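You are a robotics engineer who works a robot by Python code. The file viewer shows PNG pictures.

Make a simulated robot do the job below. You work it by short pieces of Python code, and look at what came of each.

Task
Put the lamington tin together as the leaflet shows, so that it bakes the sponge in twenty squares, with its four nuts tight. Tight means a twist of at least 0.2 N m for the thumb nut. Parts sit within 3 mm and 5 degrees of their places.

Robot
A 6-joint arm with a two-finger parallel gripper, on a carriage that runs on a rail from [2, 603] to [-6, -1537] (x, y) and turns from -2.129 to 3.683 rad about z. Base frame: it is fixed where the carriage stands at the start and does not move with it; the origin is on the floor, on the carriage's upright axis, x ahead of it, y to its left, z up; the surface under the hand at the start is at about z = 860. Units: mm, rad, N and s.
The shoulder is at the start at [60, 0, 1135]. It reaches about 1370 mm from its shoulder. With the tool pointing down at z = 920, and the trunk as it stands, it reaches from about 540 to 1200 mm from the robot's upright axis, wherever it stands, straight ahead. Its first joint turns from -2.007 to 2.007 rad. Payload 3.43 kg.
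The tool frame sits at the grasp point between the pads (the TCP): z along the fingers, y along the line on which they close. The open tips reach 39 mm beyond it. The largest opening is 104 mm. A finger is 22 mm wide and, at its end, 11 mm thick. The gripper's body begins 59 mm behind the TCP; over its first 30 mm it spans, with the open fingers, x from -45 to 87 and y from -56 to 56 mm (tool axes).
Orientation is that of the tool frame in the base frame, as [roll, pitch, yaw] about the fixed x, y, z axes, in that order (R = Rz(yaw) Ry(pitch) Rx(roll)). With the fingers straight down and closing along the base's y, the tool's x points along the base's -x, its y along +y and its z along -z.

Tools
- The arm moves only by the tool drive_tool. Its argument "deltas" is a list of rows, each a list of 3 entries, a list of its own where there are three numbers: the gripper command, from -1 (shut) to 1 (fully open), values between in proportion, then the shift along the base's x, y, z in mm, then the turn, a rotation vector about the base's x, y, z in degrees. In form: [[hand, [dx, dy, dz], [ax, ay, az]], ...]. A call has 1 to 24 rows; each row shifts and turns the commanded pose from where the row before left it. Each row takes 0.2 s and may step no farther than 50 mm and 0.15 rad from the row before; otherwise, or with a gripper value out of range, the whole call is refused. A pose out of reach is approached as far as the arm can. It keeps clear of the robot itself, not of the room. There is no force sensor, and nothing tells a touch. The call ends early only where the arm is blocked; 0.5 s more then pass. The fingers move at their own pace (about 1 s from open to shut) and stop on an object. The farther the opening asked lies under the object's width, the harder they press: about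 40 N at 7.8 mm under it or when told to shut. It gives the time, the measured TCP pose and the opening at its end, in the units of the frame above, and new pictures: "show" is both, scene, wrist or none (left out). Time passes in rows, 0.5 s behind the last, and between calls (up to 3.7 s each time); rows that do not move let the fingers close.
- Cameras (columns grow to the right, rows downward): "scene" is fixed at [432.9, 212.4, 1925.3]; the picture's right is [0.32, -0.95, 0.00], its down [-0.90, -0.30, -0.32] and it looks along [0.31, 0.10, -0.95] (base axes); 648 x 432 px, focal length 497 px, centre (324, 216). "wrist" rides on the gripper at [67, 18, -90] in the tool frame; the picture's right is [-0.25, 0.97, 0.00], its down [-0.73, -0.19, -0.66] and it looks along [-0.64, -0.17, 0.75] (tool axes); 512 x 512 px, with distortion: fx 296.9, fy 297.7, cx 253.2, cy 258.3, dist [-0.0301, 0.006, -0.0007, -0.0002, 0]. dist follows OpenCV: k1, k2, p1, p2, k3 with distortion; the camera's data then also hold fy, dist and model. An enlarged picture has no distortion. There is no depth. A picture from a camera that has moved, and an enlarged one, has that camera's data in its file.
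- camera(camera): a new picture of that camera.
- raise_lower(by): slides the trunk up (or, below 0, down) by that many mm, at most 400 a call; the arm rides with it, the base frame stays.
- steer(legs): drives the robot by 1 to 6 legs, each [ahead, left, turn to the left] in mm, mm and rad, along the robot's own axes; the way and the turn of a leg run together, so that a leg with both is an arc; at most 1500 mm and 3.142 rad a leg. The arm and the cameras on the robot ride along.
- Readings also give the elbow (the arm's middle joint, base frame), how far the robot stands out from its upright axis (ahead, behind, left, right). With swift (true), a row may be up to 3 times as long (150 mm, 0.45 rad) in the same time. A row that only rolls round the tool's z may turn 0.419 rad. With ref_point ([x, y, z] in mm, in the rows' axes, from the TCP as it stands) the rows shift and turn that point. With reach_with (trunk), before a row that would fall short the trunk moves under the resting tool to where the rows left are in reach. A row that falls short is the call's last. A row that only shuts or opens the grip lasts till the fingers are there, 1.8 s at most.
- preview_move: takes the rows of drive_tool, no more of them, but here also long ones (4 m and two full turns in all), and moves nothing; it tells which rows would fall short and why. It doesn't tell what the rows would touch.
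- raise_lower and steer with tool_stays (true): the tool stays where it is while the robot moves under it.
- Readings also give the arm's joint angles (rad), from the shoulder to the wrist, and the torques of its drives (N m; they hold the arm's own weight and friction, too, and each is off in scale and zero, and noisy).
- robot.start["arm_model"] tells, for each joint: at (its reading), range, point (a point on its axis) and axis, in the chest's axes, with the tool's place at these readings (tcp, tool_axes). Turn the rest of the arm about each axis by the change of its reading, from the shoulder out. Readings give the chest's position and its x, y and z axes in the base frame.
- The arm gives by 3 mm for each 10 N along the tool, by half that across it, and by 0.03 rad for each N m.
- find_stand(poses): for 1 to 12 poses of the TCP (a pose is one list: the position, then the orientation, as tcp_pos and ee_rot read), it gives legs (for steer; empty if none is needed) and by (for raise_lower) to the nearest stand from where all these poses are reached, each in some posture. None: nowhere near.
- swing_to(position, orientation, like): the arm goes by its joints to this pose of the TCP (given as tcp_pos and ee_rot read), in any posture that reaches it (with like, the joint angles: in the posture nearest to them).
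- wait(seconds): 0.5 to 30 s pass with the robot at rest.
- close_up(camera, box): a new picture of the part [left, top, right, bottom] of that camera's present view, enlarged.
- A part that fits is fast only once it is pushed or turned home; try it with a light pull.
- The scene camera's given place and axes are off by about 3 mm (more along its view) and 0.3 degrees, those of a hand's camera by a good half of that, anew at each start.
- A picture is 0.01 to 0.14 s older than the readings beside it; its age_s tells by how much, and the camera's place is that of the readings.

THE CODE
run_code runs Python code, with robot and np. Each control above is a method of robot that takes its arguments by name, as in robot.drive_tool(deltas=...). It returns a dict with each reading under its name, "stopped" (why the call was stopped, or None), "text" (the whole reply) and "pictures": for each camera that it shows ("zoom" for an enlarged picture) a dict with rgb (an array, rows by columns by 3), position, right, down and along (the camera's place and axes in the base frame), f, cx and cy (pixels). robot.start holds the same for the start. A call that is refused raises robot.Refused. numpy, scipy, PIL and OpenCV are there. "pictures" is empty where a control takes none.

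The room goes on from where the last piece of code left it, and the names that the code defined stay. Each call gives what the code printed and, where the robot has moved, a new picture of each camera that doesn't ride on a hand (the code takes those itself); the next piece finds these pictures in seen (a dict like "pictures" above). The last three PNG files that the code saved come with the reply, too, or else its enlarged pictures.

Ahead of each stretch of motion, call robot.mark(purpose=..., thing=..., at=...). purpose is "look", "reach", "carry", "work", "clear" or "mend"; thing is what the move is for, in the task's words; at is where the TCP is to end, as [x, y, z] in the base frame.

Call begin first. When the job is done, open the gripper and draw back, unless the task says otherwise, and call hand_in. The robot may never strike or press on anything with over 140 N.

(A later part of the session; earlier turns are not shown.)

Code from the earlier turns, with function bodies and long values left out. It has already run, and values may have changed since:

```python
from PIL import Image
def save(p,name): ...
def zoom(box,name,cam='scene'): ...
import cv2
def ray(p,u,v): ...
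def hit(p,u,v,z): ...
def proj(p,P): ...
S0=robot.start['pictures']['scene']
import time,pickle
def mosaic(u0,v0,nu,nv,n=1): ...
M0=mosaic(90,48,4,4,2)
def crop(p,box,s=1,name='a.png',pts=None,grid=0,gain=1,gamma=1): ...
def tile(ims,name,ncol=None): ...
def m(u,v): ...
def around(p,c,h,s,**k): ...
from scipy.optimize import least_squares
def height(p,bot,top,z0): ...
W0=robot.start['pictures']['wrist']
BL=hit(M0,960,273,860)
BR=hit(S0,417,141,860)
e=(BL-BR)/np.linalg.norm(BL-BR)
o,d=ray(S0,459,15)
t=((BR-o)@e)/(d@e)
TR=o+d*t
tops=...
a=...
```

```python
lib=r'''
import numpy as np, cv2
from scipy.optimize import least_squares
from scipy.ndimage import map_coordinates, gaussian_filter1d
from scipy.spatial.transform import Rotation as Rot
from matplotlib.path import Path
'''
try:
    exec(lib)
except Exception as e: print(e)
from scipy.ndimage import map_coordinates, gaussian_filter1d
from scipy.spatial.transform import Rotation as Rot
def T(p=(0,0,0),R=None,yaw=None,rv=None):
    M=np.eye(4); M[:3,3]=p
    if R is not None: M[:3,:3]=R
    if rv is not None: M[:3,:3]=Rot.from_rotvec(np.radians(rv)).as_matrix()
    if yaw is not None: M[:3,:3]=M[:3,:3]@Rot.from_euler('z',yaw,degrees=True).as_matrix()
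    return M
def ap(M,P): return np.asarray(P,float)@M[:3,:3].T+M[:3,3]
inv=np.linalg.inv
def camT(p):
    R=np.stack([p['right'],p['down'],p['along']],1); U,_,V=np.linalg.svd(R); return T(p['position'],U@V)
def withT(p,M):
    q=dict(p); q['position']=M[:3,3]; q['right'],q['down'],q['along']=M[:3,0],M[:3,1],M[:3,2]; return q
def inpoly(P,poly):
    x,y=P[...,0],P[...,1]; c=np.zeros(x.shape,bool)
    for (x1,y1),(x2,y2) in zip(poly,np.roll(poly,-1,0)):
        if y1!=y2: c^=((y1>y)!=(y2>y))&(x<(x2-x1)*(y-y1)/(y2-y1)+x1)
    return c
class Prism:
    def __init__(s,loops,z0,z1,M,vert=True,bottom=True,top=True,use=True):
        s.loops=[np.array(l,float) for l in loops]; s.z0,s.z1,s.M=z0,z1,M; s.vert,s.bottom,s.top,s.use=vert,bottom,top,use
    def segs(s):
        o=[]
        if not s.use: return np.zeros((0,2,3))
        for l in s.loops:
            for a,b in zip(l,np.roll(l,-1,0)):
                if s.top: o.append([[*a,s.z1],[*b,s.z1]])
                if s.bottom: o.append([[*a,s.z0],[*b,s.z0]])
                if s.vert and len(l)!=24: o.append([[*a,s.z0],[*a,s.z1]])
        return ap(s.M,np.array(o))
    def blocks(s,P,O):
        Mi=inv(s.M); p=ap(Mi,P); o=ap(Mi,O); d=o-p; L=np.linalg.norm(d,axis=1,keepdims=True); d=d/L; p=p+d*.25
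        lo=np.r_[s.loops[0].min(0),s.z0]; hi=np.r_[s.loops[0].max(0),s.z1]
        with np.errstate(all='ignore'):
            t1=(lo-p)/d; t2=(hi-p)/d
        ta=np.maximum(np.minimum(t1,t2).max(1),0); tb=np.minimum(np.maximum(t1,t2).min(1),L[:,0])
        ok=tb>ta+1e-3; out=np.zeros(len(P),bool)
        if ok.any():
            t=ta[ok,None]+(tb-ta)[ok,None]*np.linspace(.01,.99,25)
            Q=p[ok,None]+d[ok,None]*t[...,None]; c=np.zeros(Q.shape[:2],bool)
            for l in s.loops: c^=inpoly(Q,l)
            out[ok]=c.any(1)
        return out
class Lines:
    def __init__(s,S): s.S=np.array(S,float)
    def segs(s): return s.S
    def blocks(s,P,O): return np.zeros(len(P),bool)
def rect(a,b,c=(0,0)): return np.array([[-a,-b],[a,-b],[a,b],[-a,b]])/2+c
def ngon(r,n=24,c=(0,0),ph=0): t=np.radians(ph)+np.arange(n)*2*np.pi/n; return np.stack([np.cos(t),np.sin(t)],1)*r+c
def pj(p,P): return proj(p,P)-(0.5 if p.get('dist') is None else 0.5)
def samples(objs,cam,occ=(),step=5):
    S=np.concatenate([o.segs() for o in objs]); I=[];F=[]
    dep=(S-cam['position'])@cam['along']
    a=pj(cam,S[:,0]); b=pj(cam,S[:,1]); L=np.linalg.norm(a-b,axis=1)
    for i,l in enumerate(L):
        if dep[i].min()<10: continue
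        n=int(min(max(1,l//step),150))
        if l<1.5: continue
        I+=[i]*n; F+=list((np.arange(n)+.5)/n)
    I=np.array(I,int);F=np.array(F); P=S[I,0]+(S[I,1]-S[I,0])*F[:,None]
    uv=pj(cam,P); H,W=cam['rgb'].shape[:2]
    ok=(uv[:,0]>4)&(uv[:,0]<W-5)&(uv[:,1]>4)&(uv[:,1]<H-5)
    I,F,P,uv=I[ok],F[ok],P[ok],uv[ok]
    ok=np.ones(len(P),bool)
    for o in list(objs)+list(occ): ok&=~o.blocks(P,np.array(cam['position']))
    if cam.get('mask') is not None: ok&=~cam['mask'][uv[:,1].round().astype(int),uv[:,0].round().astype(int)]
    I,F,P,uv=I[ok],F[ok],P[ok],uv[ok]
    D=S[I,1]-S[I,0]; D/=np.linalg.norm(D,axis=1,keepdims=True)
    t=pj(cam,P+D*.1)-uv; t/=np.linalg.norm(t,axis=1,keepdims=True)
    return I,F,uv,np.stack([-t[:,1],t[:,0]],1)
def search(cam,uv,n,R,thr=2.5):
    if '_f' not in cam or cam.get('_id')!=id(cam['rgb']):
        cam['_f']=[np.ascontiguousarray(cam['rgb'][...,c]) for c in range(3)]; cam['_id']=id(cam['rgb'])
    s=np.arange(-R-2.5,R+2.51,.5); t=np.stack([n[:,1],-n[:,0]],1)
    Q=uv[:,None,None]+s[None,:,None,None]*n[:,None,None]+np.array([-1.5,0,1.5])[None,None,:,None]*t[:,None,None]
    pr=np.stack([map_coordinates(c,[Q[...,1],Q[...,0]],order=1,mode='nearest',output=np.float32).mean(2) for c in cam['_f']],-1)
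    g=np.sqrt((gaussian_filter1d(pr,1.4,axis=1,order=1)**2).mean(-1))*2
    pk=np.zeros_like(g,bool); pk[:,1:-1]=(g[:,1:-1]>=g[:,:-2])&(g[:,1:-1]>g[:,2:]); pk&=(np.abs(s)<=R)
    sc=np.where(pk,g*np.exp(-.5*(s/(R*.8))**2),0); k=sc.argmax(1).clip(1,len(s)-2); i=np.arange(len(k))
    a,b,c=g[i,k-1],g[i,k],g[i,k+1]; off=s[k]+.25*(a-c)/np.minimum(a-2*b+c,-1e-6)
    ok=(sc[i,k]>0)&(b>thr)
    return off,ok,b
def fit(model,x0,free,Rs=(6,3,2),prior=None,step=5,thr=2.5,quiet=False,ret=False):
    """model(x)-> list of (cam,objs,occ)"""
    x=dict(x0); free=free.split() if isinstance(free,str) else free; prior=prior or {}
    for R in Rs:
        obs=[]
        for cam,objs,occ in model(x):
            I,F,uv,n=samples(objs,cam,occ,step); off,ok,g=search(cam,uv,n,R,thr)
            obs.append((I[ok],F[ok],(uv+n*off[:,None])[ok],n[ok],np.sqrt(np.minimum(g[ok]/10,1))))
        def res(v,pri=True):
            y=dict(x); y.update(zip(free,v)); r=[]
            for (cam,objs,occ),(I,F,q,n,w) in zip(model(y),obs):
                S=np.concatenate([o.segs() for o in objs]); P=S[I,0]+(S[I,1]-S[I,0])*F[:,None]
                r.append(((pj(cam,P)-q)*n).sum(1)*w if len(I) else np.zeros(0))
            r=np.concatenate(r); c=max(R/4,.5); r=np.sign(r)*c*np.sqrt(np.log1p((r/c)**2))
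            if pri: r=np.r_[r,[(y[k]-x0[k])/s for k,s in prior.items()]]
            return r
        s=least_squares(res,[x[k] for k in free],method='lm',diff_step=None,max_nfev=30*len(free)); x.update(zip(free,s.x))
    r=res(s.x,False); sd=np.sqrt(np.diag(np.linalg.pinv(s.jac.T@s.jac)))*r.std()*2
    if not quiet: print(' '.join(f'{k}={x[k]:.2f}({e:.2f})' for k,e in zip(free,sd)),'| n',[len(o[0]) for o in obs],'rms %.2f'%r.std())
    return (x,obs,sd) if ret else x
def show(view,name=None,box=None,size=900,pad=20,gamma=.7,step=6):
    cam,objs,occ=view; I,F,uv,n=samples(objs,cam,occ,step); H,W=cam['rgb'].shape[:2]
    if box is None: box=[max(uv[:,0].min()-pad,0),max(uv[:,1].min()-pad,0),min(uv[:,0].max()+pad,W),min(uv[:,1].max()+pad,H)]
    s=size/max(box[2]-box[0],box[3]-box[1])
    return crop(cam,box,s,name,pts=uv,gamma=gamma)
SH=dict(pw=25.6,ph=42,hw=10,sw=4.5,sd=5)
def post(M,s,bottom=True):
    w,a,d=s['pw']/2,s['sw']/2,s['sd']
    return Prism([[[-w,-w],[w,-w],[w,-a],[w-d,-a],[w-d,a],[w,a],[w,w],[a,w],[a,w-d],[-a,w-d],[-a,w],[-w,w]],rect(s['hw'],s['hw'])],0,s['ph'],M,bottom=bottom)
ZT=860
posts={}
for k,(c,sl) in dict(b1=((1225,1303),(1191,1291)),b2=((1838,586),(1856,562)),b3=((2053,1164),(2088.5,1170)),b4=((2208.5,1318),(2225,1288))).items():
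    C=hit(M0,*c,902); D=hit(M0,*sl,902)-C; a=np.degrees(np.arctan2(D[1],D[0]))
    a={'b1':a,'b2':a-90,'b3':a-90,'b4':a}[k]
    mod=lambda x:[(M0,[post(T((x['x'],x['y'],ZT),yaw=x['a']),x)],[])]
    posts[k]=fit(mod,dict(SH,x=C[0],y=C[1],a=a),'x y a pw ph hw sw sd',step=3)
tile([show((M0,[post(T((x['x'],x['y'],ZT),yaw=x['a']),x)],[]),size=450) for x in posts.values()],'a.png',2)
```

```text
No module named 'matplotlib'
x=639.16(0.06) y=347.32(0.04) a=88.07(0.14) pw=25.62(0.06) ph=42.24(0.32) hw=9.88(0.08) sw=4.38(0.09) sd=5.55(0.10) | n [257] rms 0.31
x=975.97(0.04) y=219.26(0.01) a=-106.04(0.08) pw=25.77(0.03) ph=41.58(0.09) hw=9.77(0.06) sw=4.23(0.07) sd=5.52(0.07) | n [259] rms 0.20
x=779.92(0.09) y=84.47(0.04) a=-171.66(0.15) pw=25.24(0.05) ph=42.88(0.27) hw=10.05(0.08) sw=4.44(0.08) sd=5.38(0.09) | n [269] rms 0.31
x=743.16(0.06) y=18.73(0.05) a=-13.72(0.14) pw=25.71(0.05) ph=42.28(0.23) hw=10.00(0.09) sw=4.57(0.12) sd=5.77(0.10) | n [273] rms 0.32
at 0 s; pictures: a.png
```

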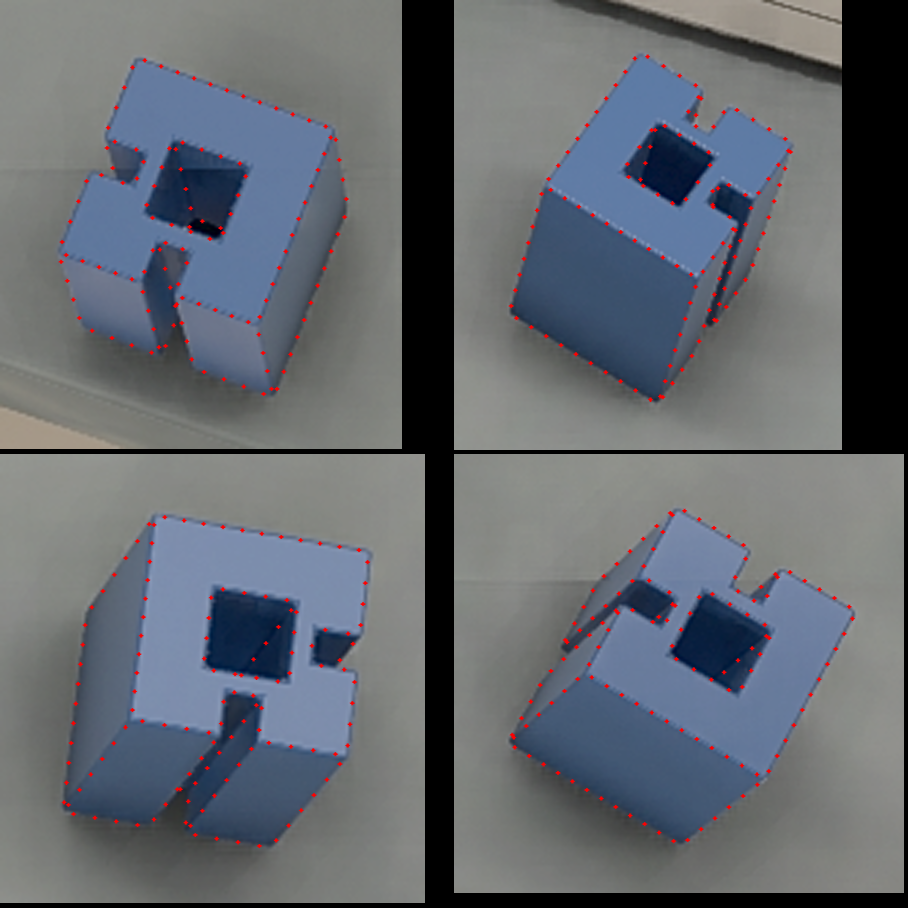

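```python
def rectify(cam,M,ur,vr,s=5,gamma=.7,grid=10):
    us=np.arange(ur[0],ur[1],1/s); vs=np.arange(vr[1],vr[0],-1/s); U,V=np.meshgrid(us,vs)
    uv=pj(cam,ap(M,np.stack([U.ravel(),V.ravel(),0*U.ravel()],1))).reshape(*U.shape,2).astype(np.float32)
    im=cv2.remap(cam['rgb'],uv[...,0],uv[...,1],cv2.INTER_CUBIC); im=(255*(im/255.)**gamma).astype(np.uint8)
    if grid:
        for u in np.arange(np.ceil(ur[0]/grid)*grid,ur[1],grid):
            x=int(round((u-ur[0])*s)); cv2.line(im,(x,0),(x,6),(0,255,0),1); cv2.putText(im,'%g'%u,(x-10,17),0,.35,(0,255,0),1)
        for v in np.arange(np.ceil(vr[0]/grid)*grid,vr[1],grid):
            y=int(round((vr[1]-v)*s)); cv2.line(im,(0,y),(6,y),(0,255,0),1); cv2.putText(im,'%g'%v,(8,y+4),0,.35,(0,255,0),1)
    return im
# strip frame: u along -y (picture right), v up, w = u x v = -x (toward robot)
RS=np.array([[0,-1,0],[0,0,1],[-1,0,0]],float).T
ims=[]
for k in ['L1','S1','G1','K1','K4']:
    a,b=tops[k]; C=(hit(M0,*a,906)+hit(M0,*b,906))/2
    ims.append(rectify(M0,T(C,Rot.from_euler('z',-.22,degrees=True).as_matrix()@RS),(-130,130),(-46,8),4.5))
tile(ims,'a.png',1)
PL=dict(sx=188.5,sy=236.2,px=223.6,py=270.5,pt=4,qw=8.6,qh=14,rh=55,rr=3)
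def plate(M,s,studs=(0,1,2,3),edges=True):
    o=[Prism([rect(s['px'],s['py'])],-s['pt'],0,M,bottom=False,vert=False,use=edges)]
    for k in studs:
        c=studxy(s,k); o.append(Prism([rect(s['qw'],s['qw'],c)],0,s['qh'],M,top=False))
        o.append(Prism([ngon(s.get('rt',2),24,c)],s['rh']-1,s['rh'],M,bottom=False))
    return o
def studxy(s,k): return np.array([(1,1),(1,-1),(-1,1),(-1,-1)][k])*[s['sx']/2,s['sy']/2]
mod=lambda x:[(M0,plate(T((x['x'],x['y'],864),yaw=x['a']),x),[])]
P0=fit(mod,dict(PL,x=836.1,y=419,a=1,rt=2),'x y a sx sy px py qw rh rt',step=1.5,Rs=(3,2,2))
v=mod(P0)[0]
tile([show(v,box=[c[0]-60,c[1]-60,c[0]+60,c[1]+60],size=450,step=2) for c in [m(260,128),m(357,155),m(231,201),m(332,232)]],'b.png',2)
```

```text
x=835.80(0.01) y=418.72(0.01) a=1.06(0.01) sx=188.61(0.06) sy=236.05(0.04) px=224.08(0.02) py=270.92(0.02) qw=8.77(0.03) rh=55.00(0.00) rt=2.00(0.00) | n [811] rms 0.24
at 0 s; pictures: a.png, b.png
```

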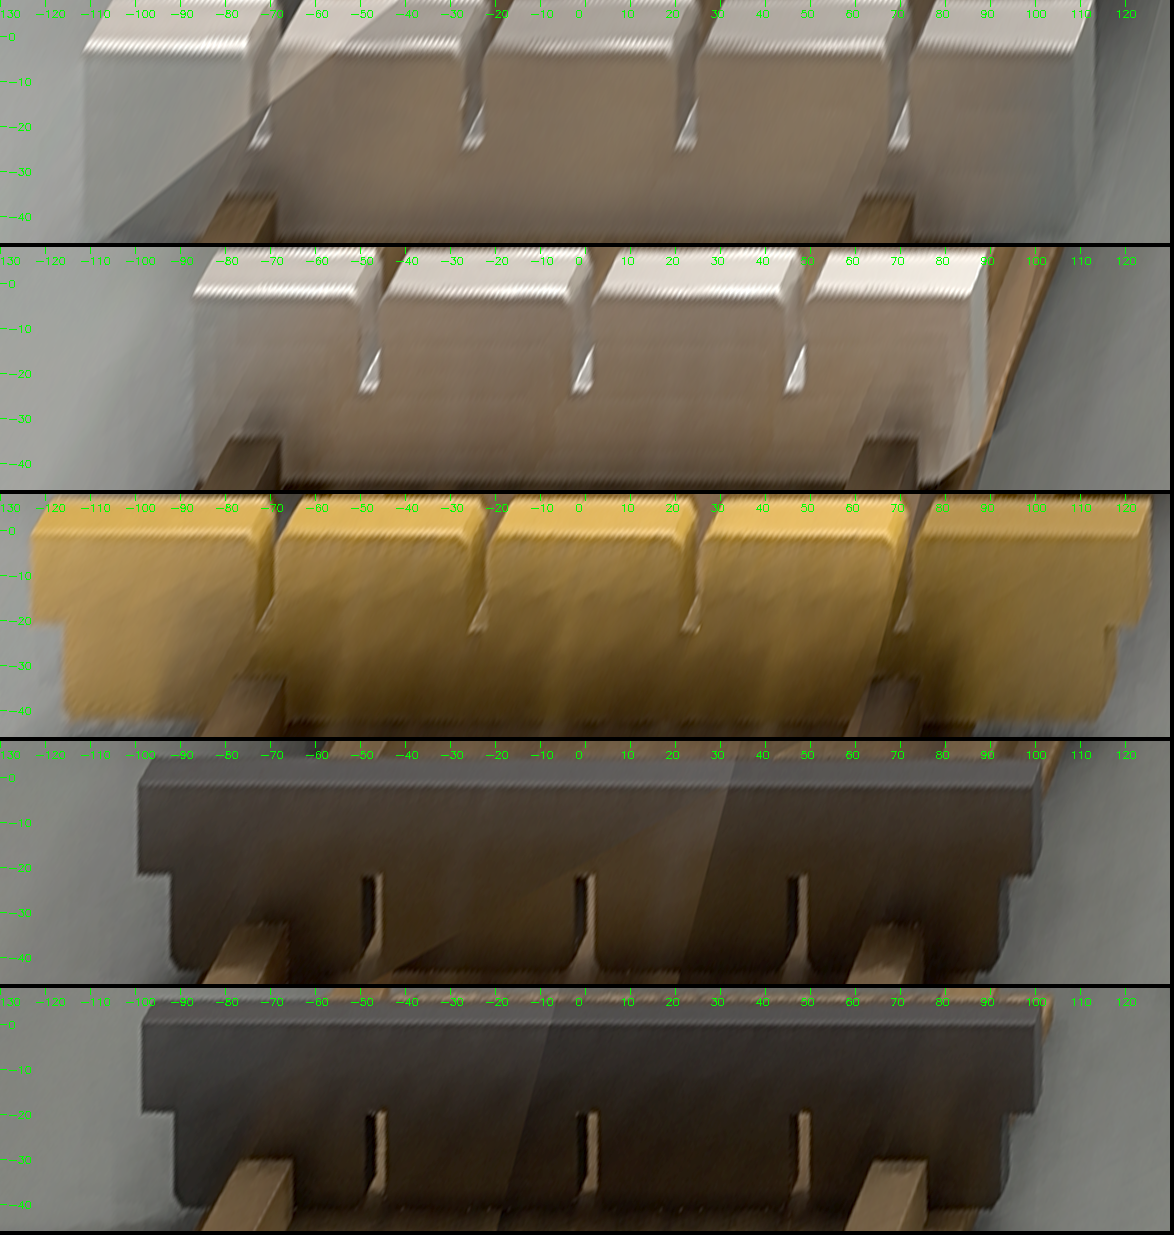

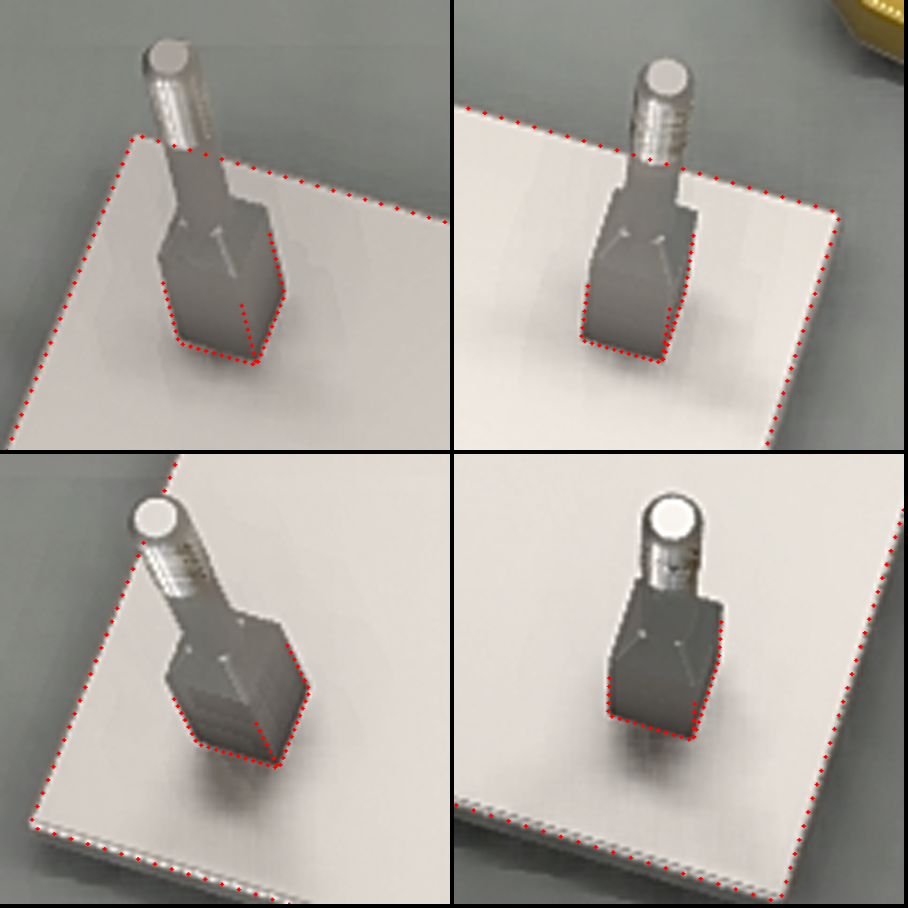

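```python
def samples(objs,cam,occ=(),step=5):
    S=np.concatenate([o.segs() for o in objs]); I=[];F=[]
    dep=(S-cam['position'])@cam['along']
    a=pj(cam,S[:,0]); b=pj(cam,S[:,1]); L=np.linalg.norm(a-b,axis=1)
    for i,l in enumerate(L):
        if dep[i].min()<10 or l<.3: continue
        n=int(min(max(1,l//step),250))
        I+=[i]*n; F+=list((np.arange(n)+.5)/n)
    I=np.array(I,int);F=np.array(F); P=S[I,0]+(S[I,1]-S[I,0])*F[:,None]
    uv=pj(cam,P); H,W=cam['rgb'].shape[:2]
    ok=(uv[:,0]>4)&(uv[:,0]<W-5)&(uv[:,1]>4)&(uv[:,1]<H-5)
    I,F,P,uv=I[ok],F[ok],P[ok],uv[ok]
    ok=np.ones(len(P),bool)
    if len(P):
        for o in list(objs)+list(occ): ok&=~o.blocks(P,np.array(cam['position']))
    if cam.get('mask') is not None: ok&=~cam['mask'][uv[:,1].round().astype(int),uv[:,0].round().astype(int)]
    I,F,P,uv=I[ok],F[ok],P[ok],uv[ok]
    D=S[I,1]-S[I,0]; D/=np.linalg.norm(D,axis=1,keepdims=True)
    t=pj(cam,P+D*.1)-uv; t/=np.linalg.norm(t,axis=1,keepdims=True)
    return I,F,uv,np.stack([-t[:,1],t[:,0]],1)
ST=dict(pit=47.2,th=3,H=40,w=4.4,d=20.3,ch=1.5,cv=3,LL=219.6,LS=172,LG=245.6,LK=197.5,tab=7.2,tv=20,eb=1.5,ev=3,wb=0.01,wv=0.01)
RS2=np.array([[1,0,0],[0,0,1],[0,-1,0]],float).T   # strip frame: x along, z up (origin at top centre)
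def strip(kind,M,s,**k):
    L=s['L'+kind]/2; H=s['H']; n=4 if kind in 'LG' else 3; cs=(np.arange(n)-(n-1)/2)*s['pit']; w=s['w']/2; ch,cv,d=s['ch'],s['cv'],s['d']
    bot=[];top=[]
    if kind in 'LS': bl=[[-L,-H+s['wv']],[-L+s['wb'],-H]]
    else: bl=[[-L,-s['tv']],[-L+s['tab'],-s['tv']],[-L+s['tab'],-H+s['ev']],[-L+s['tab']+s['eb'],-H]]
    br=[[-a,b] for a,b in bl[::-1]]
    for c in cs:
        if kind=='K': bot+=[[c-w-ch,-H],[c-w,-H+cv],[c-w,-H+d],[c+w,-H+d],[c+w,-H+cv],[c+w+ch,-H]]
        else: top=[[c+w+ch,0],[c+w,-cv],[c+w,-d],[c-w,-d],[c-w,-cv],[c-w-ch,0]]+top
    return Prism([[[-L,0]]+bl+bot+br+[[L,0]]+top],-s['th']/2,s['th']/2,M@T(R=RS2),**k)
rack={}
for k,(a,b) in tops.items():
    C=(hit(M0,*a,906)+hit(M0,*b,906))/2
    mod=lambda x:[(M0,[strip(k[0],T((x['x'],x['y'],906),yaw=x['a']),x)],[])]
    print(k,end=' ');rack[k]=fit(mod,dict(ST,x=C[0]+.7,y=C[1],a=89.78),'x y a L%s th H pit w'%k[0],step=3,Rs=(4,2,2))
show((M0,[strip(k[0],T((x['x'],x['y'],906),yaw=x['a']),x) for k,x in rack.items()],[]),'a.png',size=1300,step=5);
NS=dict(nr=12.8,nh=10,hr=3.2)
def nut(M,s): return Prism([ngon(s['nr'],12),ngon(s['hr'],24)],0,s['nh'],M,vert=False)
nuts={}
for k,(c,e) in dict(n1=((1673,560.5),(1679.5,533)),n2=((1784,1192.5),(1791.5,1160.5)),n3=((1561,1293.5),(1567,1260.5)),n4=((1964.5,1461),(1966,1425.5))).items():
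    C=hit(M0,*c,870); D=hit(M0,*e,870)-C
    mod=lambda x:[(M0,[nut(T((x['x'],x['y'],860),yaw=x['a']),x)],[])]
    print(k,end=' ');nuts[k]=fit(mod,dict(NS,x=C[0],y=C[1],a=np.degrees(np.arctan2(D[1],D[0]))),'x y a nr nh hr',step=2,Rs=(3,2,2))
BS=dict(bl=212,bw=20,bt=3,bs=188.4,br=4)
def bar(M,s,**k): return Prism([rect(s['bl'],s['bw']),ngon(s['br'],24,(s['bs']/2,0)),ngon(s['br'],24,(-s['bs']/2,0))],0,s['bt'],M,vert=False,**k)
bars={}
for k,(a,b) in dict(h1=((1857.5,882),(2351,969)),h2=((2445,1111),(2363.5,1604.5))).items():
    A,B=hit(M0,*a,863),hit(M0,*b,863); C=(A+B)/2; D=A-B
    mod=lambda x:[(M0,[bar(T((x['x'],x['y'],860),yaw=x['a']),x,bottom=False)],[])]
    print(k,end=' ');bars[k]=fit(mod,dict(BS,x=C[0],y=C[1],a=np.degrees(np.arctan2(D[1],D[0]))),'x y a bl bw bs br',step=3,Rs=(5,2,2))
print(robot.find_stand(poses=[[640,347,920,3.1416,0,3.1416],[976,219,920,3.1416,0,3.1416],[985,706,930,3.1416,0,1.57],[675,706,930,3.1416,0,1.57],[765,-59,920,3.1416,0,3.1416]])['text'])
```

```text
L1 x=675.47(0.01) y=706.47(0.04) a=89.77(0.01) LL=219.39(0.15) th=2.99(0.02) H=41.00(0.11) pit=47.28(0.03) w=4.34(0.08) | n [662] rms 0.26
L2 x=706.57(0.01) y=706.36(0.03) a=89.76(0.01) LL=219.31(0.13) th=2.98(0.02) H=41.07(0.09) pit=47.29(0.03) w=4.38(0.07) | n [637] rms 0.25
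S1 x=737.67(0.01) y=706.21(0.05) a=89.76(0.01) LS=172.07(0.14) th=2.97(0.02) H=41.12(0.08) pit=47.22(0.07) w=4.39(0.11) | n [500] rms 0.23
S2 x=768.77(0.01) y=706.14(0.05) a=89.75(0.01) LS=172.22(0.14) th=2.96(0.02) H=41.10(0.08) pit=47.14(0.06) w=4.29(0.10) | n [504] rms 0.23
G1 x=799.90(0.01) y=706.11(0.03) a=89.75(0.01) LG=245.64(0.10) th=2.94(0.02) H=40.99(0.08) pit=47.22(0.03) w=4.21(0.06) | n [685] rms 0.22
G2 x=831.01(0.01) y=705.98(0.03) a=89.75(0.01) LG=245.74(0.09) th=2.93(0.02) H=41.03(0.06) pit=47.24(0.03) w=4.22(0.06) | n [739] rms 0.22
G3 x=862.09(0.01) y=705.83(0.03) a=89.74(0.01) LG=245.69(0.08) th=2.92(0.02) H=40.97(0.06) pit=47.20(0.03) w=4.29(0.06) | n [741] rms 0.23
K1 x=893.18(0.01) y=705.75(0.02) a=89.74(0.01) LK=198.46(0.07) th=2.83(0.02) H=41.13(0.07) pit=47.18(0.04) w=4.45(0.06) | n [530] rms 0.19
K2 x=924.26(0.01) y=705.63(0.02) a=89.72(0.01) LK=198.48(0.06) th=2.83(0.02) H=41.10(0.08) pit=47.20(0.03) w=4.48(0.06) | n [483] rms 0.16
K3 x=955.36(0.01) y=705.52(0.02) a=89.72(0.01) LK=198.44(0.06) th=2.85(0.02) H=41.22(0.08) pit=47.19(0.03) w=4.48(0.06) | n [483] rms 0.17
K4 x=986.43(0.01) y=705.39(0.02) a=89.72(0.01) LK=198.47(0.06) th=2.83(0.02) H=41.25(0.08) pit=47.20(0.04) w=4.50(0.06) | n [505] rms 0.19
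n1 x=983.30(0.08) y=284.09(0.04) a=4.32(0.81) nr=12.66(0.03) nh=9.39(0.18) hr=3.38(0.07) | n [158] rms 0.30
n2 x=748.88(0.10) y=170.99(0.03) a=3.55(0.75) nr=12.41(0.03) nh=11.78(0.37) hr=3.40(0.07) | n [175] rms 0.31
n3 x=686.68(0.11) y=237.13(0.04) a=7.95(0.89) nr=12.39(0.03) nh=13.07(0.47) hr=3.34(0.08) | n [173] rms 0.36
n4 x=674.56(0.09) y=83.20(0.05) a=11.97(0.89) nr=12.42(0.03) nh=12.04(0.43) hr=3.32(0.08) | n [179] rms 0.37
h1 x=890.99(0.01) y=84.97(0.02) a=97.64(0.01) bl=211.52(0.04) bw=21.56(0.02) bs=188.18(0.05) br=4.06(0.02) | n [396] rms 0.16
h2 x=765.74(0.01) y=-59.13(0.01) a=3.28(0.00) bl=211.64(0.03) bw=21.49(0.01) bs=188.12(0.04) br=4.07(0.02) | n [404] rms 0.14
legs: None
by: None
at 0 s; pictures: scene, a.png
```

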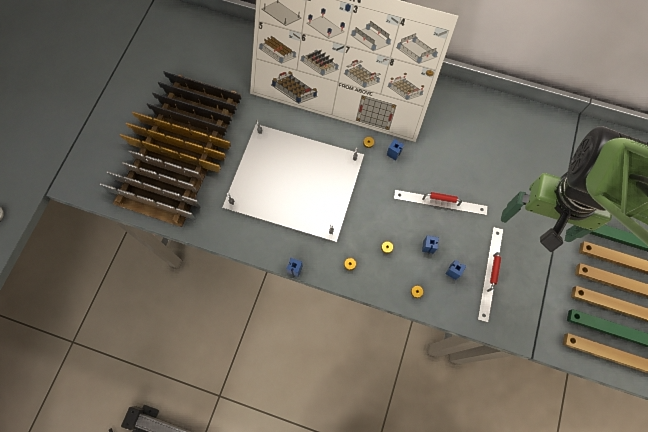

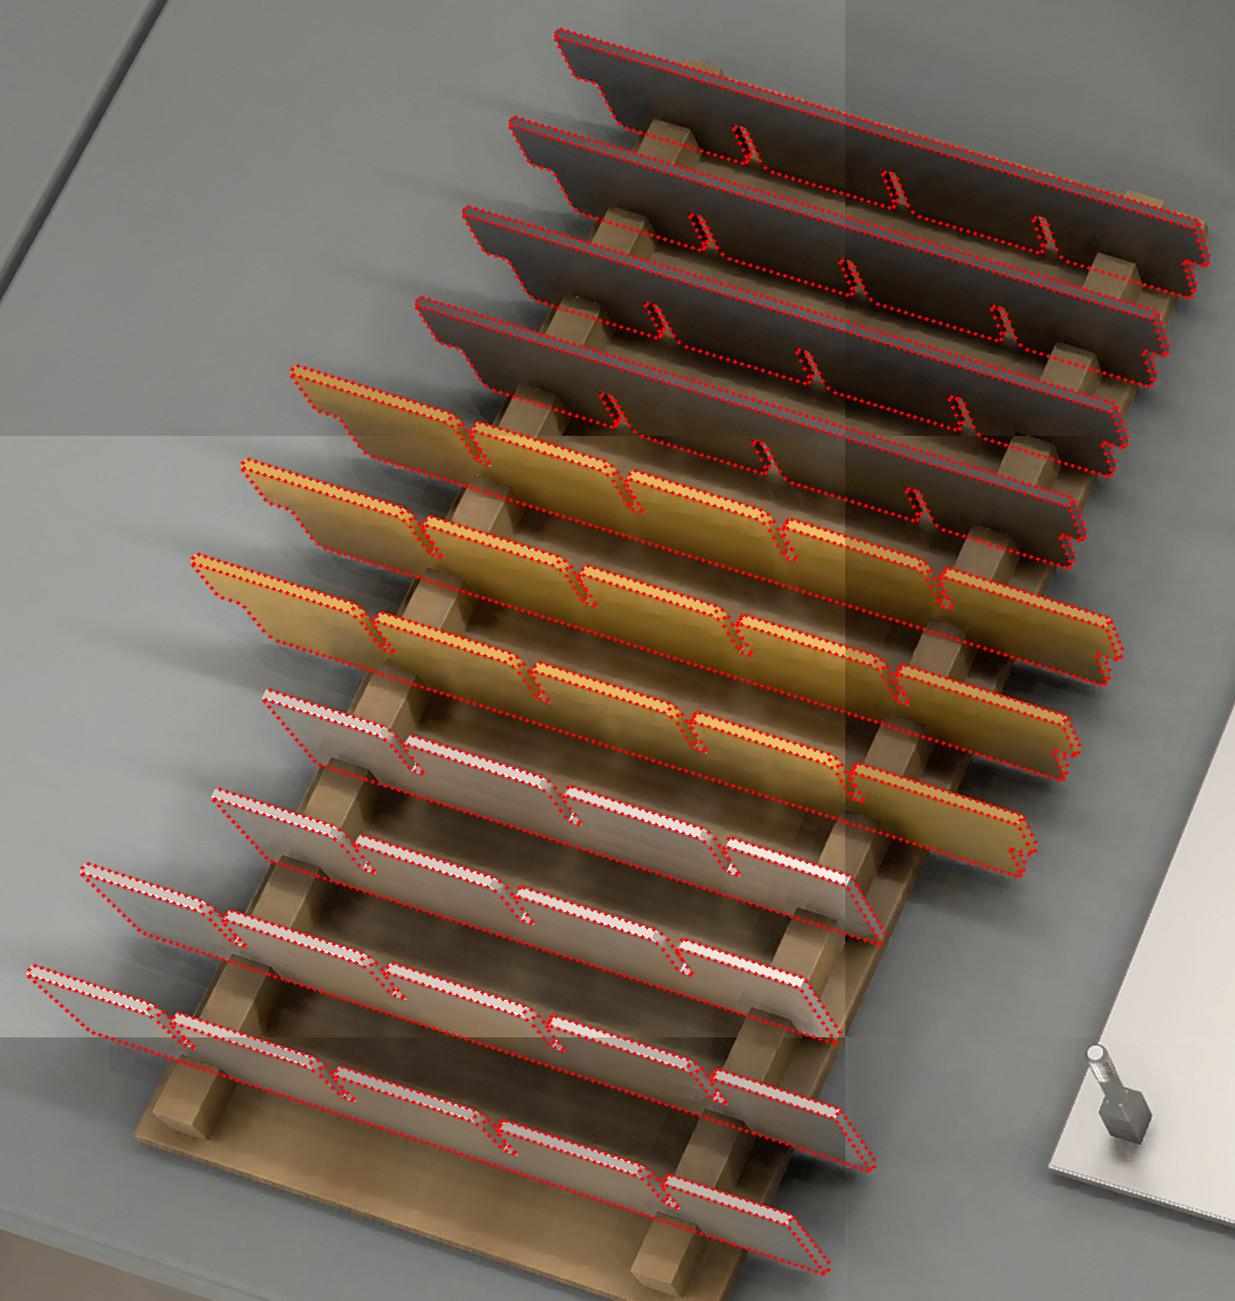

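```python
Ps=[[640,347,920,3.1416,0,3.1416],[976,219,920,3.1416,0,3.1416],[985,706,930,3.1416,0,1.57],[985,706,930,3.1416,0,-1.57],[675,706,930,3.1416,0,1.57],[675,706,930,3.1416,0,-1.57],[765,-59,920,3.1416,0,3.1416]]
for p in Ps: print(p,robot.find_stand(poses=[p])['text'].replace('\n',' '))
print(robot.find_stand(poses=[Ps[0],Ps[1],Ps[2]])['text'])
print(robot.find_stand(poses=[Ps[0],Ps[1],Ps[2],Ps[4]])['text'])
print(robot.find_stand(poses=[Ps[0],Ps[1],Ps[3],Ps[5],Ps[6]])['text'])
print(robot.preview_move(deltas=[[1,[-168,412,-196],[0,0,0]],[1,[336,-128,0],[0,0,0]],[1,[9,487,10],[0,0,90]]])['text'])
```

```text
[640, 347, 920, 3.1416, 0, 3.1416] legs: [[0.0, 0.0, 0.262]] by: 0.0
[976, 219, 920, 3.1416, 0, 3.1416] legs: [[0.3, 71.5, 0.0]] by: 0.0
[985, 706, 930, 3.1416, 0, 1.57] legs: [[1.9, 521.5, 0.0]] by: 0.0
[985, 706, 930, 3.1416, 0, -1.57] legs: [[1.9, 521.5, 0.0]] by: 0.0
[675, 706, 930, 3.1416, 0, 1.57] legs: [[0.0, 0.0, 0.524]] by: 0.0
[675, 706, 930, 3.1416, 0, -1.57] legs: [[0.0, 0.0, 0.524]] by: 0.0
[765, -59, 920, 3.1416, 0, 3.1416] legs: [] by: 0.0
legs: [[1.3, 371.5, 0.0]]
by: 0.0
legs: [[1.1, 296.5, 0.0], [0.0, 0.0, 0.262]]
by: 0.0
legs: None
by: None
would fall short: row 1, 2, 3 (row 1: the arm would meet the robot's body; short by 125.0 mm and 0.0 rad; no clear posture reaches the last pose from here; with reach_with the robot looks for a place from which the rows are in reach)
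at 0 s; pictures: scene
```

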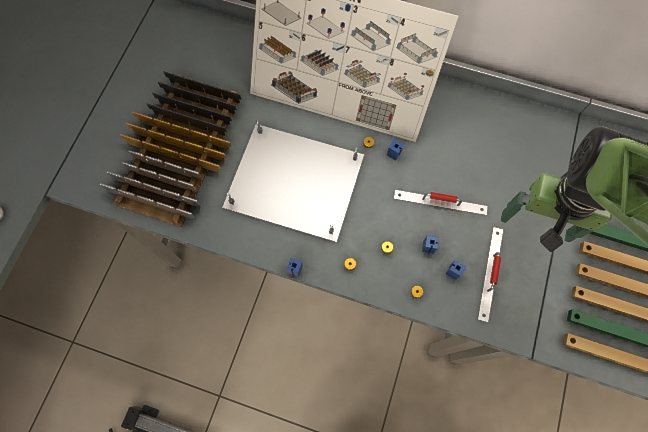

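```python
cur=np.array([808.6,-64.8,1116.1])
for z in (920,1000):
  for rad in (620,750,900,1050,1150):
    s=''
    for az in (-90,-75,-60,-45,-30,-15,0,10,15,20,25,30,40):
        p=np.array([rad*np.cos(np.radians(az)),rad*np.sin(np.radians(az)),z])
        mid=np.array([rad*np.cos(np.radians(az/2)),rad*np.sin(np.radians(az/2)),z])
        t=robot.preview_move(deltas=[[1,list(mid-cur),[0,0,0]],[1,list(p-mid),[0,0,0]]])['text']
        s+=f' {az}:'+('X' if 'would fall short: row' in t else 'o')
    print(z,rad,s)
print(t)
print(robot.preview_move(deltas=[[1,[0,0,-100],[0,0,0]]]))
```

```text
920 620  -90:X -75:X -60:X -45:X -30:X -15:o 0:o 10:o 15:o 20:X 25:X 30:X 40:X
920 750  -90:X -75:X -60:X -45:X -30:X -15:o 0:o 10:o 15:o 20:X 25:X 30:X 40:X
920 900  -90:X -75:X -60:X -45:X -30:X -15:o 0:o 10:o 15:o 20:X 25:X 30:X 40:X
920 1050  -90:X -75:X -60:X -45:X -30:X -15:o 0:o 10:o 15:o 20:o 25:X 30:X 40:X
920 1150  -90:X -75:X -60:X -45:X -30:X -15:o 0:o 10:o 15:o 20:o 25:X 30:X 40:X
1000 620  -90:X -75:X -60:X -45:X -30:X -15:o 0:o 10:o 15:o 20:X 25:X 30:X 40:X
1000 750  -90:X -75:X -60:X -45:X -30:X -15:o 0:o 10:o 15:o 20:X 25:X 30:X 40:X
1000 900  -90:X -75:X -60:X -45:X -30:X -15:o 0:o 10:o 15:o 20:X 25:X 30:X 40:X
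1000 1050  -90:X -75:X -60:X -45:X -30:X -15:o 0:o 10:o 15:o 20:o 25:X 30:X 40:X
1000 1150  -90:X -75:X -60:X -45:X -30:X -15:o 0:o 10:o 15:o 20:o 25:X 30:X 40:X
would fall short: row 2 (row 2: the arm would meet the robot's body; short by 398.0 mm and 0.0 rad; no clear posture reaches the last pose from here; with reach_with the robot looks for a place from which the rows are in reach)
{'stopped': None, 'text': 'every row is in reach', 'every row is in reach': '', 'pictures': {}}
at 0 s; pictures: scene
```

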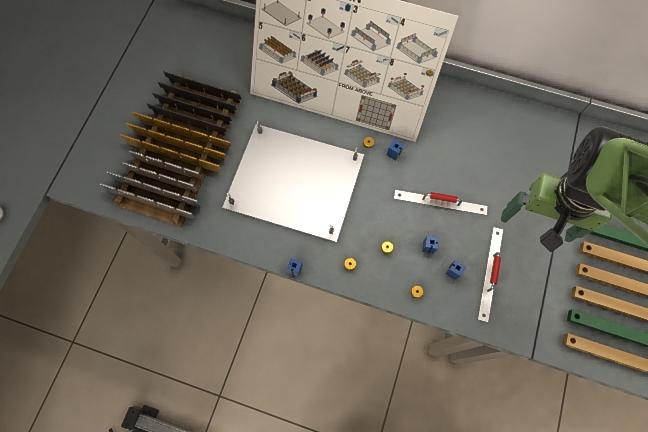

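```python
def okaz(az,rad,z):
    p=np.array([rad*np.cos(np.radians(az)),rad*np.sin(np.radians(az)),z])
    mid=np.array([rad,0,z])
    return 'every row' in robot.preview_move(deltas=[[1,list(mid-cur),[0,0,0]],[1,list(p-mid),[0,0,0]]])['text']
for z in (910,1020,1200):
  for rad in (650,800,950,1080):
    o=[]
    for lo,hi in ((10,40),(-10,-50)):
        for i in range(6):
            mm=(lo+hi)/2
            if okaz(mm,rad,z): lo=mm
            else: hi=mm
        o.append(round(lo,1))
    print(z,rad,o)
```

```text
910 650 [19.4, -19.4]
910 800 [19.8, -19.4]
910 950 [19.8, -20.0]
910 1080 [19.8, -20.0]
1020 650 [19.4, -19.4]
1020 800 [19.8, -19.4]
1020 950 [19.8, -20.0]
1020 1080 [19.8, -20.0]
1200 650 [19.4, -19.4]
1200 800 [19.8, -19.4]
1200 950 [19.8, -20.0]
1200 1080 [19.8, -20.0]
at 0 s; pictures: scene
```

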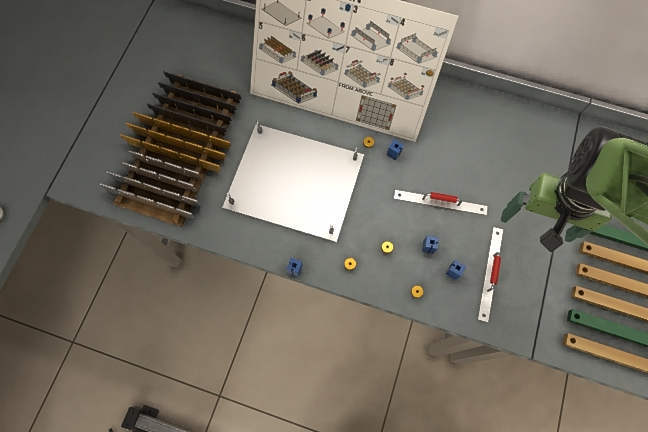

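```python
SN={}
def tcpT(r): return T(r['tcp_pos'],Rot.from_euler('xyz',r['ee_rot']).as_matrix())
def wshot(name,n=3,F=900,box=(0,0,512,400)):
    r=robot.camera(camera='wrist'); w=r['pictures']['wrist']
    x0,y0,x1,y1=box; sc=F/w['f']
    c=dict(position=w['position'],right=w['right'],down=w['down'],along=w['along'],f=F,cx=(w['cx']-x0)*sc*1.012,cy=(w['cy']-y0)*sc*1.012)
    W,H=int((x1-x0)*sc*1.012),int((y1-y0)*sc*1.012)
    U,V=np.meshgrid((np.arange(W)+.5-c['cx'])/F,(np.arange(H)+.5-c['cy'])/F)
    k1,k2,p1,p2,_=w['dist']; r2=U*U+V*V; s=1+k1*r2+k2*r2*r2
    ov=cv2.remap(w['rgb'],(w['cx']-.5+w['f']*U*s).astype(np.float32),(w['cy']-.5+w['fy']*V*s).astype(np.float32),cv2.INTER_LINEAR).astype(np.float32)
    acc=ov*1e-4; wt=np.full((H,W),1e-4,np.float32)
    size=(x1-x0)/n; nv=int(np.ceil((y1-y0)/size-.05)); pad=size*.05
    for j in range(nv):
        for i in range(n):
            l=min(max(x0+i*size-pad,0),512-size-2*pad); t=min(max(y0+j*(y1-y0-size)/max(nv-1,1)-pad,0),512-size-2*pad)
            z=zoom([int(l),int(t),int(l)+int(size+2*pad),int(t)+int(size+2*pad)],None,'wrist')
            mu=(z['cx']-.5+z['f']*U).astype(np.float32); mv=(z['cy']-.5+z['f']*V).astype(np.float32); h,wd=z['rgb'].shape[:2]
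            a=np.clip(np.minimum(np.minimum(mu-1,wd-2-mu),np.minimum(mv-1,h-2-mv))/25,0,1)
            im=cv2.remap(z['rgb'],mu,mv,cv2.INTER_CUBIC).astype(np.float32); k=a>.5
            g=np.median(ov[k]+3,0)/np.median(im[k]+3,0)
            acc+=im*g*a[...,None]; wt+=a
    c['rgb']=np.clip(acc/wt[...,None],0,255).astype(np.uint8); c['mask']=wt<.2
    c['read']=dict(LAST); c['cmd']=CMD.copy(); c['ov']=w; SN[name]=c
    return c
LAST={k:v for k,v in robot.start.items() if k not in('pictures',)}
CMD=T([808.4,-64.3,1116.4],np.diag([-1.,1,-1]))
t0=time.time(); c=wshot('start'); print(time.time()-t0,c['rgb'].shape); crop(c,[0,0,1570,1227],.8,'a.png')
print(inv(tcpT(LAST))@camT(c))
print(robot.camera(camera='wrist')['text'])
```

```text
12.549455642700195 (1227, 1570, 3)
[[ -0.25  -0.73  -0.64  67.17]
 [  0.97  -0.19  -0.17  19.39]
 [ -0.    -0.66   0.75 -89.85]
 [  0.     0.     0.     1.  ]]
taken
at 0 s; pictures: a.png
```

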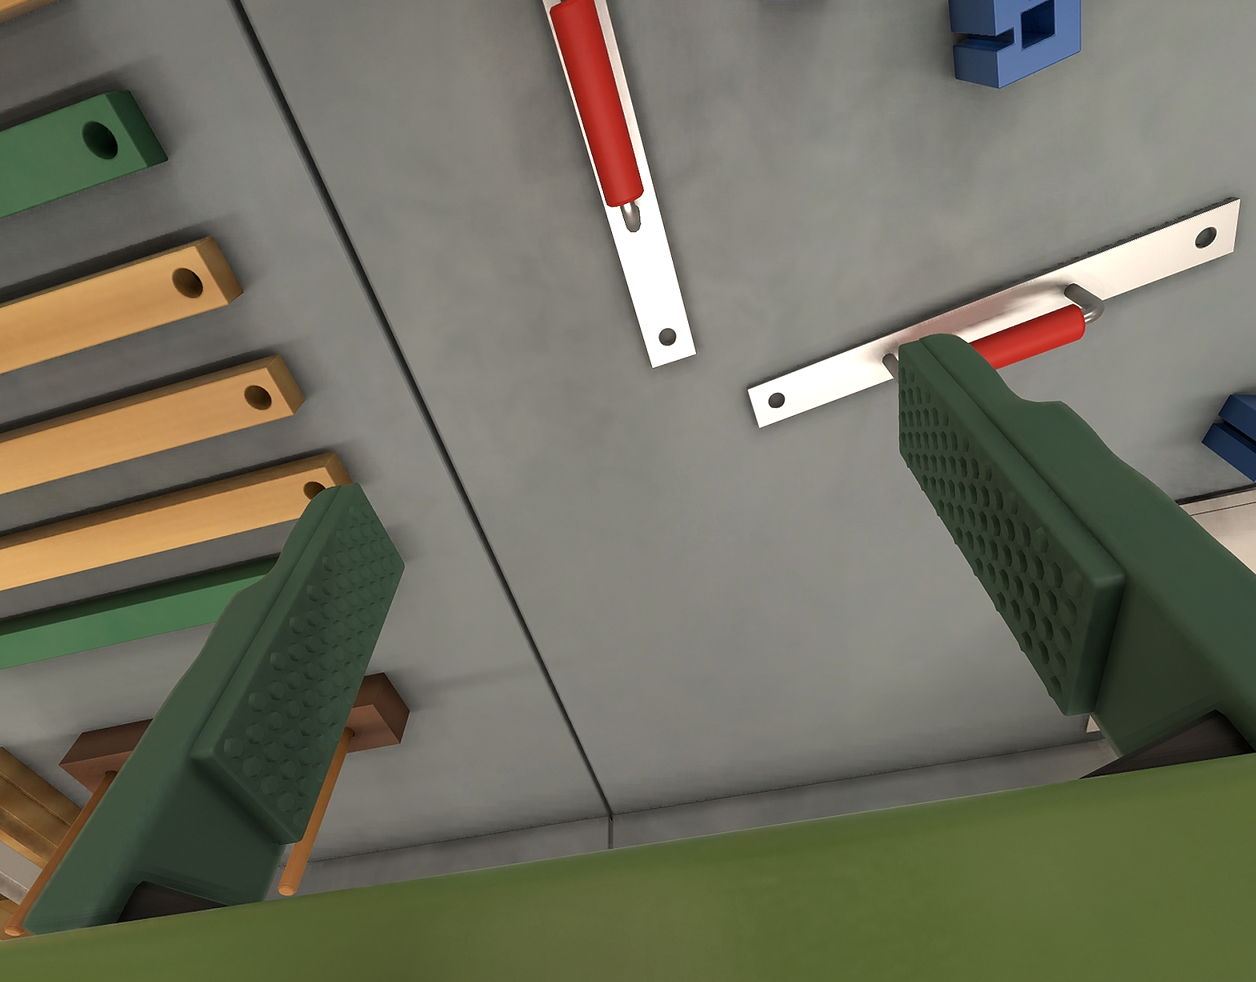

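```python
np.set_printoptions(precision=3,suppress=True,linewidth=150)
X0=inv(T([808.4,-64.3,1116.4],np.diag([-1.,1,-1])))@camT(c); print(X0)
ct=withT(c,X0)
def hity(p,u,v,y): o,d=ray(p,u,v); return o+d*(y-o[1])/d[1]
for q in [(1125,434),(1124,565),(1365,727),(1329,890)]: print(hity(ct,*q,52))
for q in [(450,607),(506,706),(266,946),(374,1050)]: print(hity(ct,*q,-52))
LOG=[]
def keep(r):
    global LAST
    LAST={k:v for k,v in r.items() if k!='pictures'}; LOG.append((LAST,CMD.copy()))
robot.mark(purpose='reach',thing='corner post',at=[737,247,1116])
r=robot.steer(legs=[[-103.6,584,-0.358]]); print(r['text']); keep(r)
```

```text
[[ -0.253  -0.73   -0.634  66.8  ]
 [  0.968  -0.191  -0.166  18.8  ]
 [ -0.     -0.656   0.755 -89.7  ]
 [  0.      0.      0.      1.   ]]
[15.374 52.    28.68 ]
[-4.175 52.    29.658]
[ 15.243  52.    -34.283]
[ -3.987  52.    -33.989]
[  8.636 -52.     42.315]
[-12.088 -52.     42.465]
[  8.46  -52.    -28.744]
[-12.376 -52.    -28.186]
t: 3.6
tcp_pos: [735.2, 241.2, 1116.5]
ee_rot: [-3.141, -0.001, 2.782]
finger_gap: 104.1
joint angles: [0.086, 0.618, 0.0, 1.878, 0.0, 0.646, -0.086]
joint torques: [-1.13, -44.82, 0.84, -12.02, 0.29, 0.27, 0.0]
elbow: [451.2, 377.1, 1669.7]
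trunk travel left (down, up): [-750.0, 240.0]
robot x, y, heading: [2.5, 589.2, -0.359]
stands out: [948.0, 279.0, 404.0, 2252.0]
chest position: [1.0, 586.5, 1134.9]
chest axes: [[0.9359, -0.3524, 0.0001], [0.3524, 0.9359, -0.0001], [-0.0001, 0.0001, 1.0]]
at 4 s; pictures: scene
```

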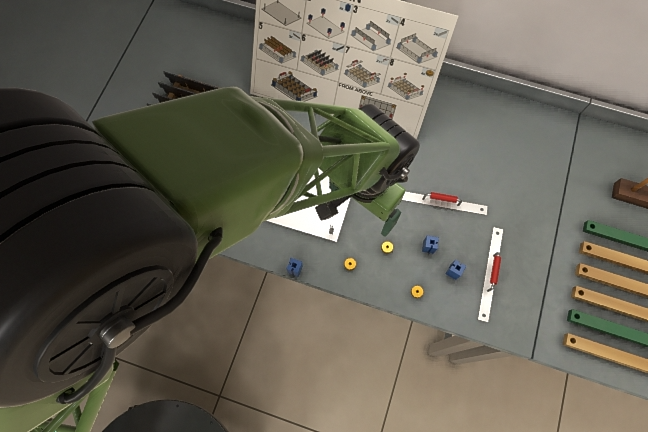

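```python
CMD=tcpT(LAST)
c=wshot('s1'); crop(c,[0,0,1570,1227],.8,'a.png')
print(inv(tcpT(LAST))@camT(c))
```

```text
[[ -0.254  -0.729  -0.636  66.397]
 [  0.967  -0.192  -0.166  18.607]
 [ -0.001  -0.658   0.753 -89.245]
 [  0.      0.      0.      1.   ]]
at 4 s; pictures: a.png
```

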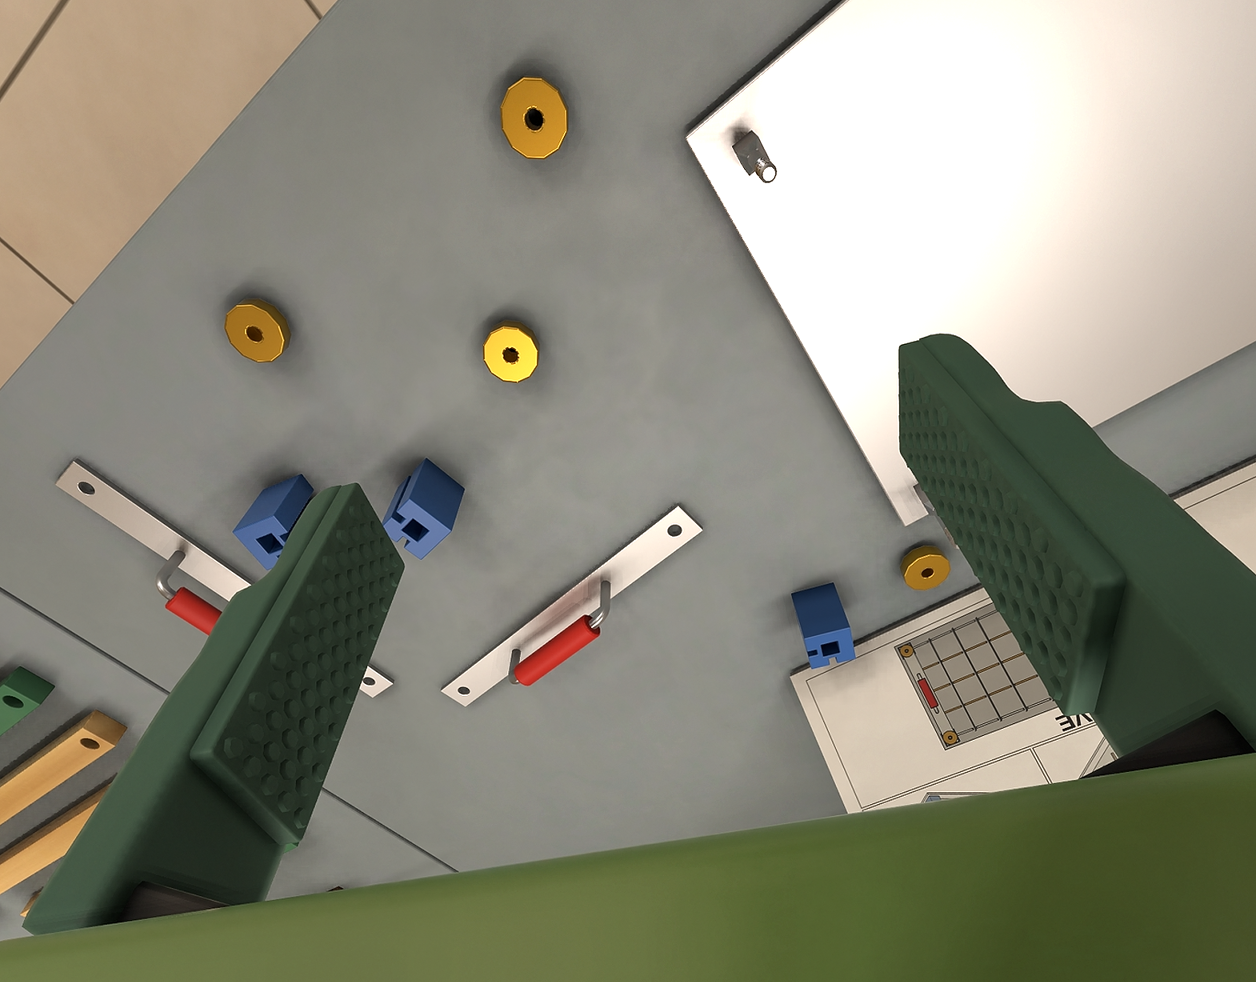

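```python
def greenmask(c,dil=7):
    im=cv2.GaussianBlur(c['rgb'],(0,0),2).astype(np.float32); R,G,B=im[...,0],im[...,1],im[...,2]
    k=((G>1.14*R+1)&(G>1.14*B+1)).astype(np.uint8)
    k=cv2.morphologyEx(k,cv2.MORPH_OPEN,np.ones((5,5),np.uint8)); k=cv2.morphologyEx(k,cv2.MORPH_CLOSE,np.ones((15,15),np.uint8))
    return cv2.dilate(k,cv2.getStructuringElement(cv2.MORPH_ELLIPSE,(2*dil+1,2*dil+1)))>0
for c in SN.values(): c['mask']=c['mask']|greenmask(c)
def D6(x,p): return T([x.get(p+k,0) for k in('x','y','z')],rv=[x.get(p+k,0) for k in('a','b','c')])
def n6(p): return [p+k for k in 'xyzabc']
def view(c,M):
    if '_f' not in c: c['_f']=[np.ascontiguousarray(c['rgb'][...,i]) for i in range(3)]; c['_id']=id(c['rgb'])
    return withT(c,M)
XN=T([66.6,18.6,-89.6],X0[:3,:3])  # nominal mount
G=dict(SH); G.update(PL); G.update(NS); G.update(BS); G.update(ST)
G.update(pw=25.7,ph=42,hw=9.9,sw=4.4,sd=5.6,sx=188.6,sy=236.05,px=224.1,py=270.9,qw=8.8,rt=2.1,nr=12.6,nh=10,hr=3.3,bl=211.6,bw=21.5,bs=188.2,br=4.05,H=41,zt=860,qh=16)
for d in (posts,nuts,bars,rack):
    for k,v in d.items(): G[k+'x'],G[k+'y'],G[k+'a']=v['x'],v['y'],v['a']
G['Px'],G['Py'],G['Pa']=P0['x'],P0['y'],P0['a']
def oT(x,k,dz=0): return T((x[k+'x'],x[k+'y'],x['zt']+dz),yaw=x[k+'a'])
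def obj(x,k):
    if k[0]=='b': return [post(oT(x,k),x)]
    if k[0]=='n': return [nut(oT(x,k),x)]
    if k[0]=='h': return [bar(oT(x,k),x,bottom=False)]
    if k[0]=='P': return plate(oT(x,'P',x['pt']),x)
    return [strip(k[0],oT(x,k,x.get('rz',46)),x)]
def objs(x,ks): return sum([obj(x,k) for k in ks.split()],[])
def wcam(x,n):
    c=SN[n]; return view(c,camT(c)@inv(XN)@D6(x,n+'_')@T(XN[:3,3])@D6(x,'X')@T(R=XN[:3,:3]))
def scam(x,c): return view(c,T(camT(c)[:3,3])@D6(x,'S')@T(R=camT(c)[:3,:3]))
for p in ['X','S','start_','s1_']:
    for k in n6(p): G[k]=0.
G['Xy']=-2.4
# first: each wrist view alone against the scene map
for n,ks in (('start','h1 h2 b3'),('s1','h1 h2 b2 b3 b4 n1 n2 n3 n4 P')):
    mod=lambda x:[(wcam(x,n),objs(x,ks),[])]
    y=fit(mod,G,n6(n+'_'),Rs=(16,8,4,2),step=5); G.update(y)
    show(mod(G)[0],n+'.png',size=1300,step=7)
```

```text
start_x=1.72(0.13) start_y=2.10(0.16) start_z=-1.53(0.06) start_a=-0.10(0.04) start_b=-0.46(0.03) start_c=0.21(0.01) | n [722] rms 0.29
s1_x=1.61(0.13) s1_y=3.58(0.08) s1_z=-0.33(0.10) s1_a=0.04(0.01) s1_b=-0.28(0.03) s1_c=0.24(0.01) | n [1341] rms 0.47
at 4 s; pictures: start.png, s1.png
```

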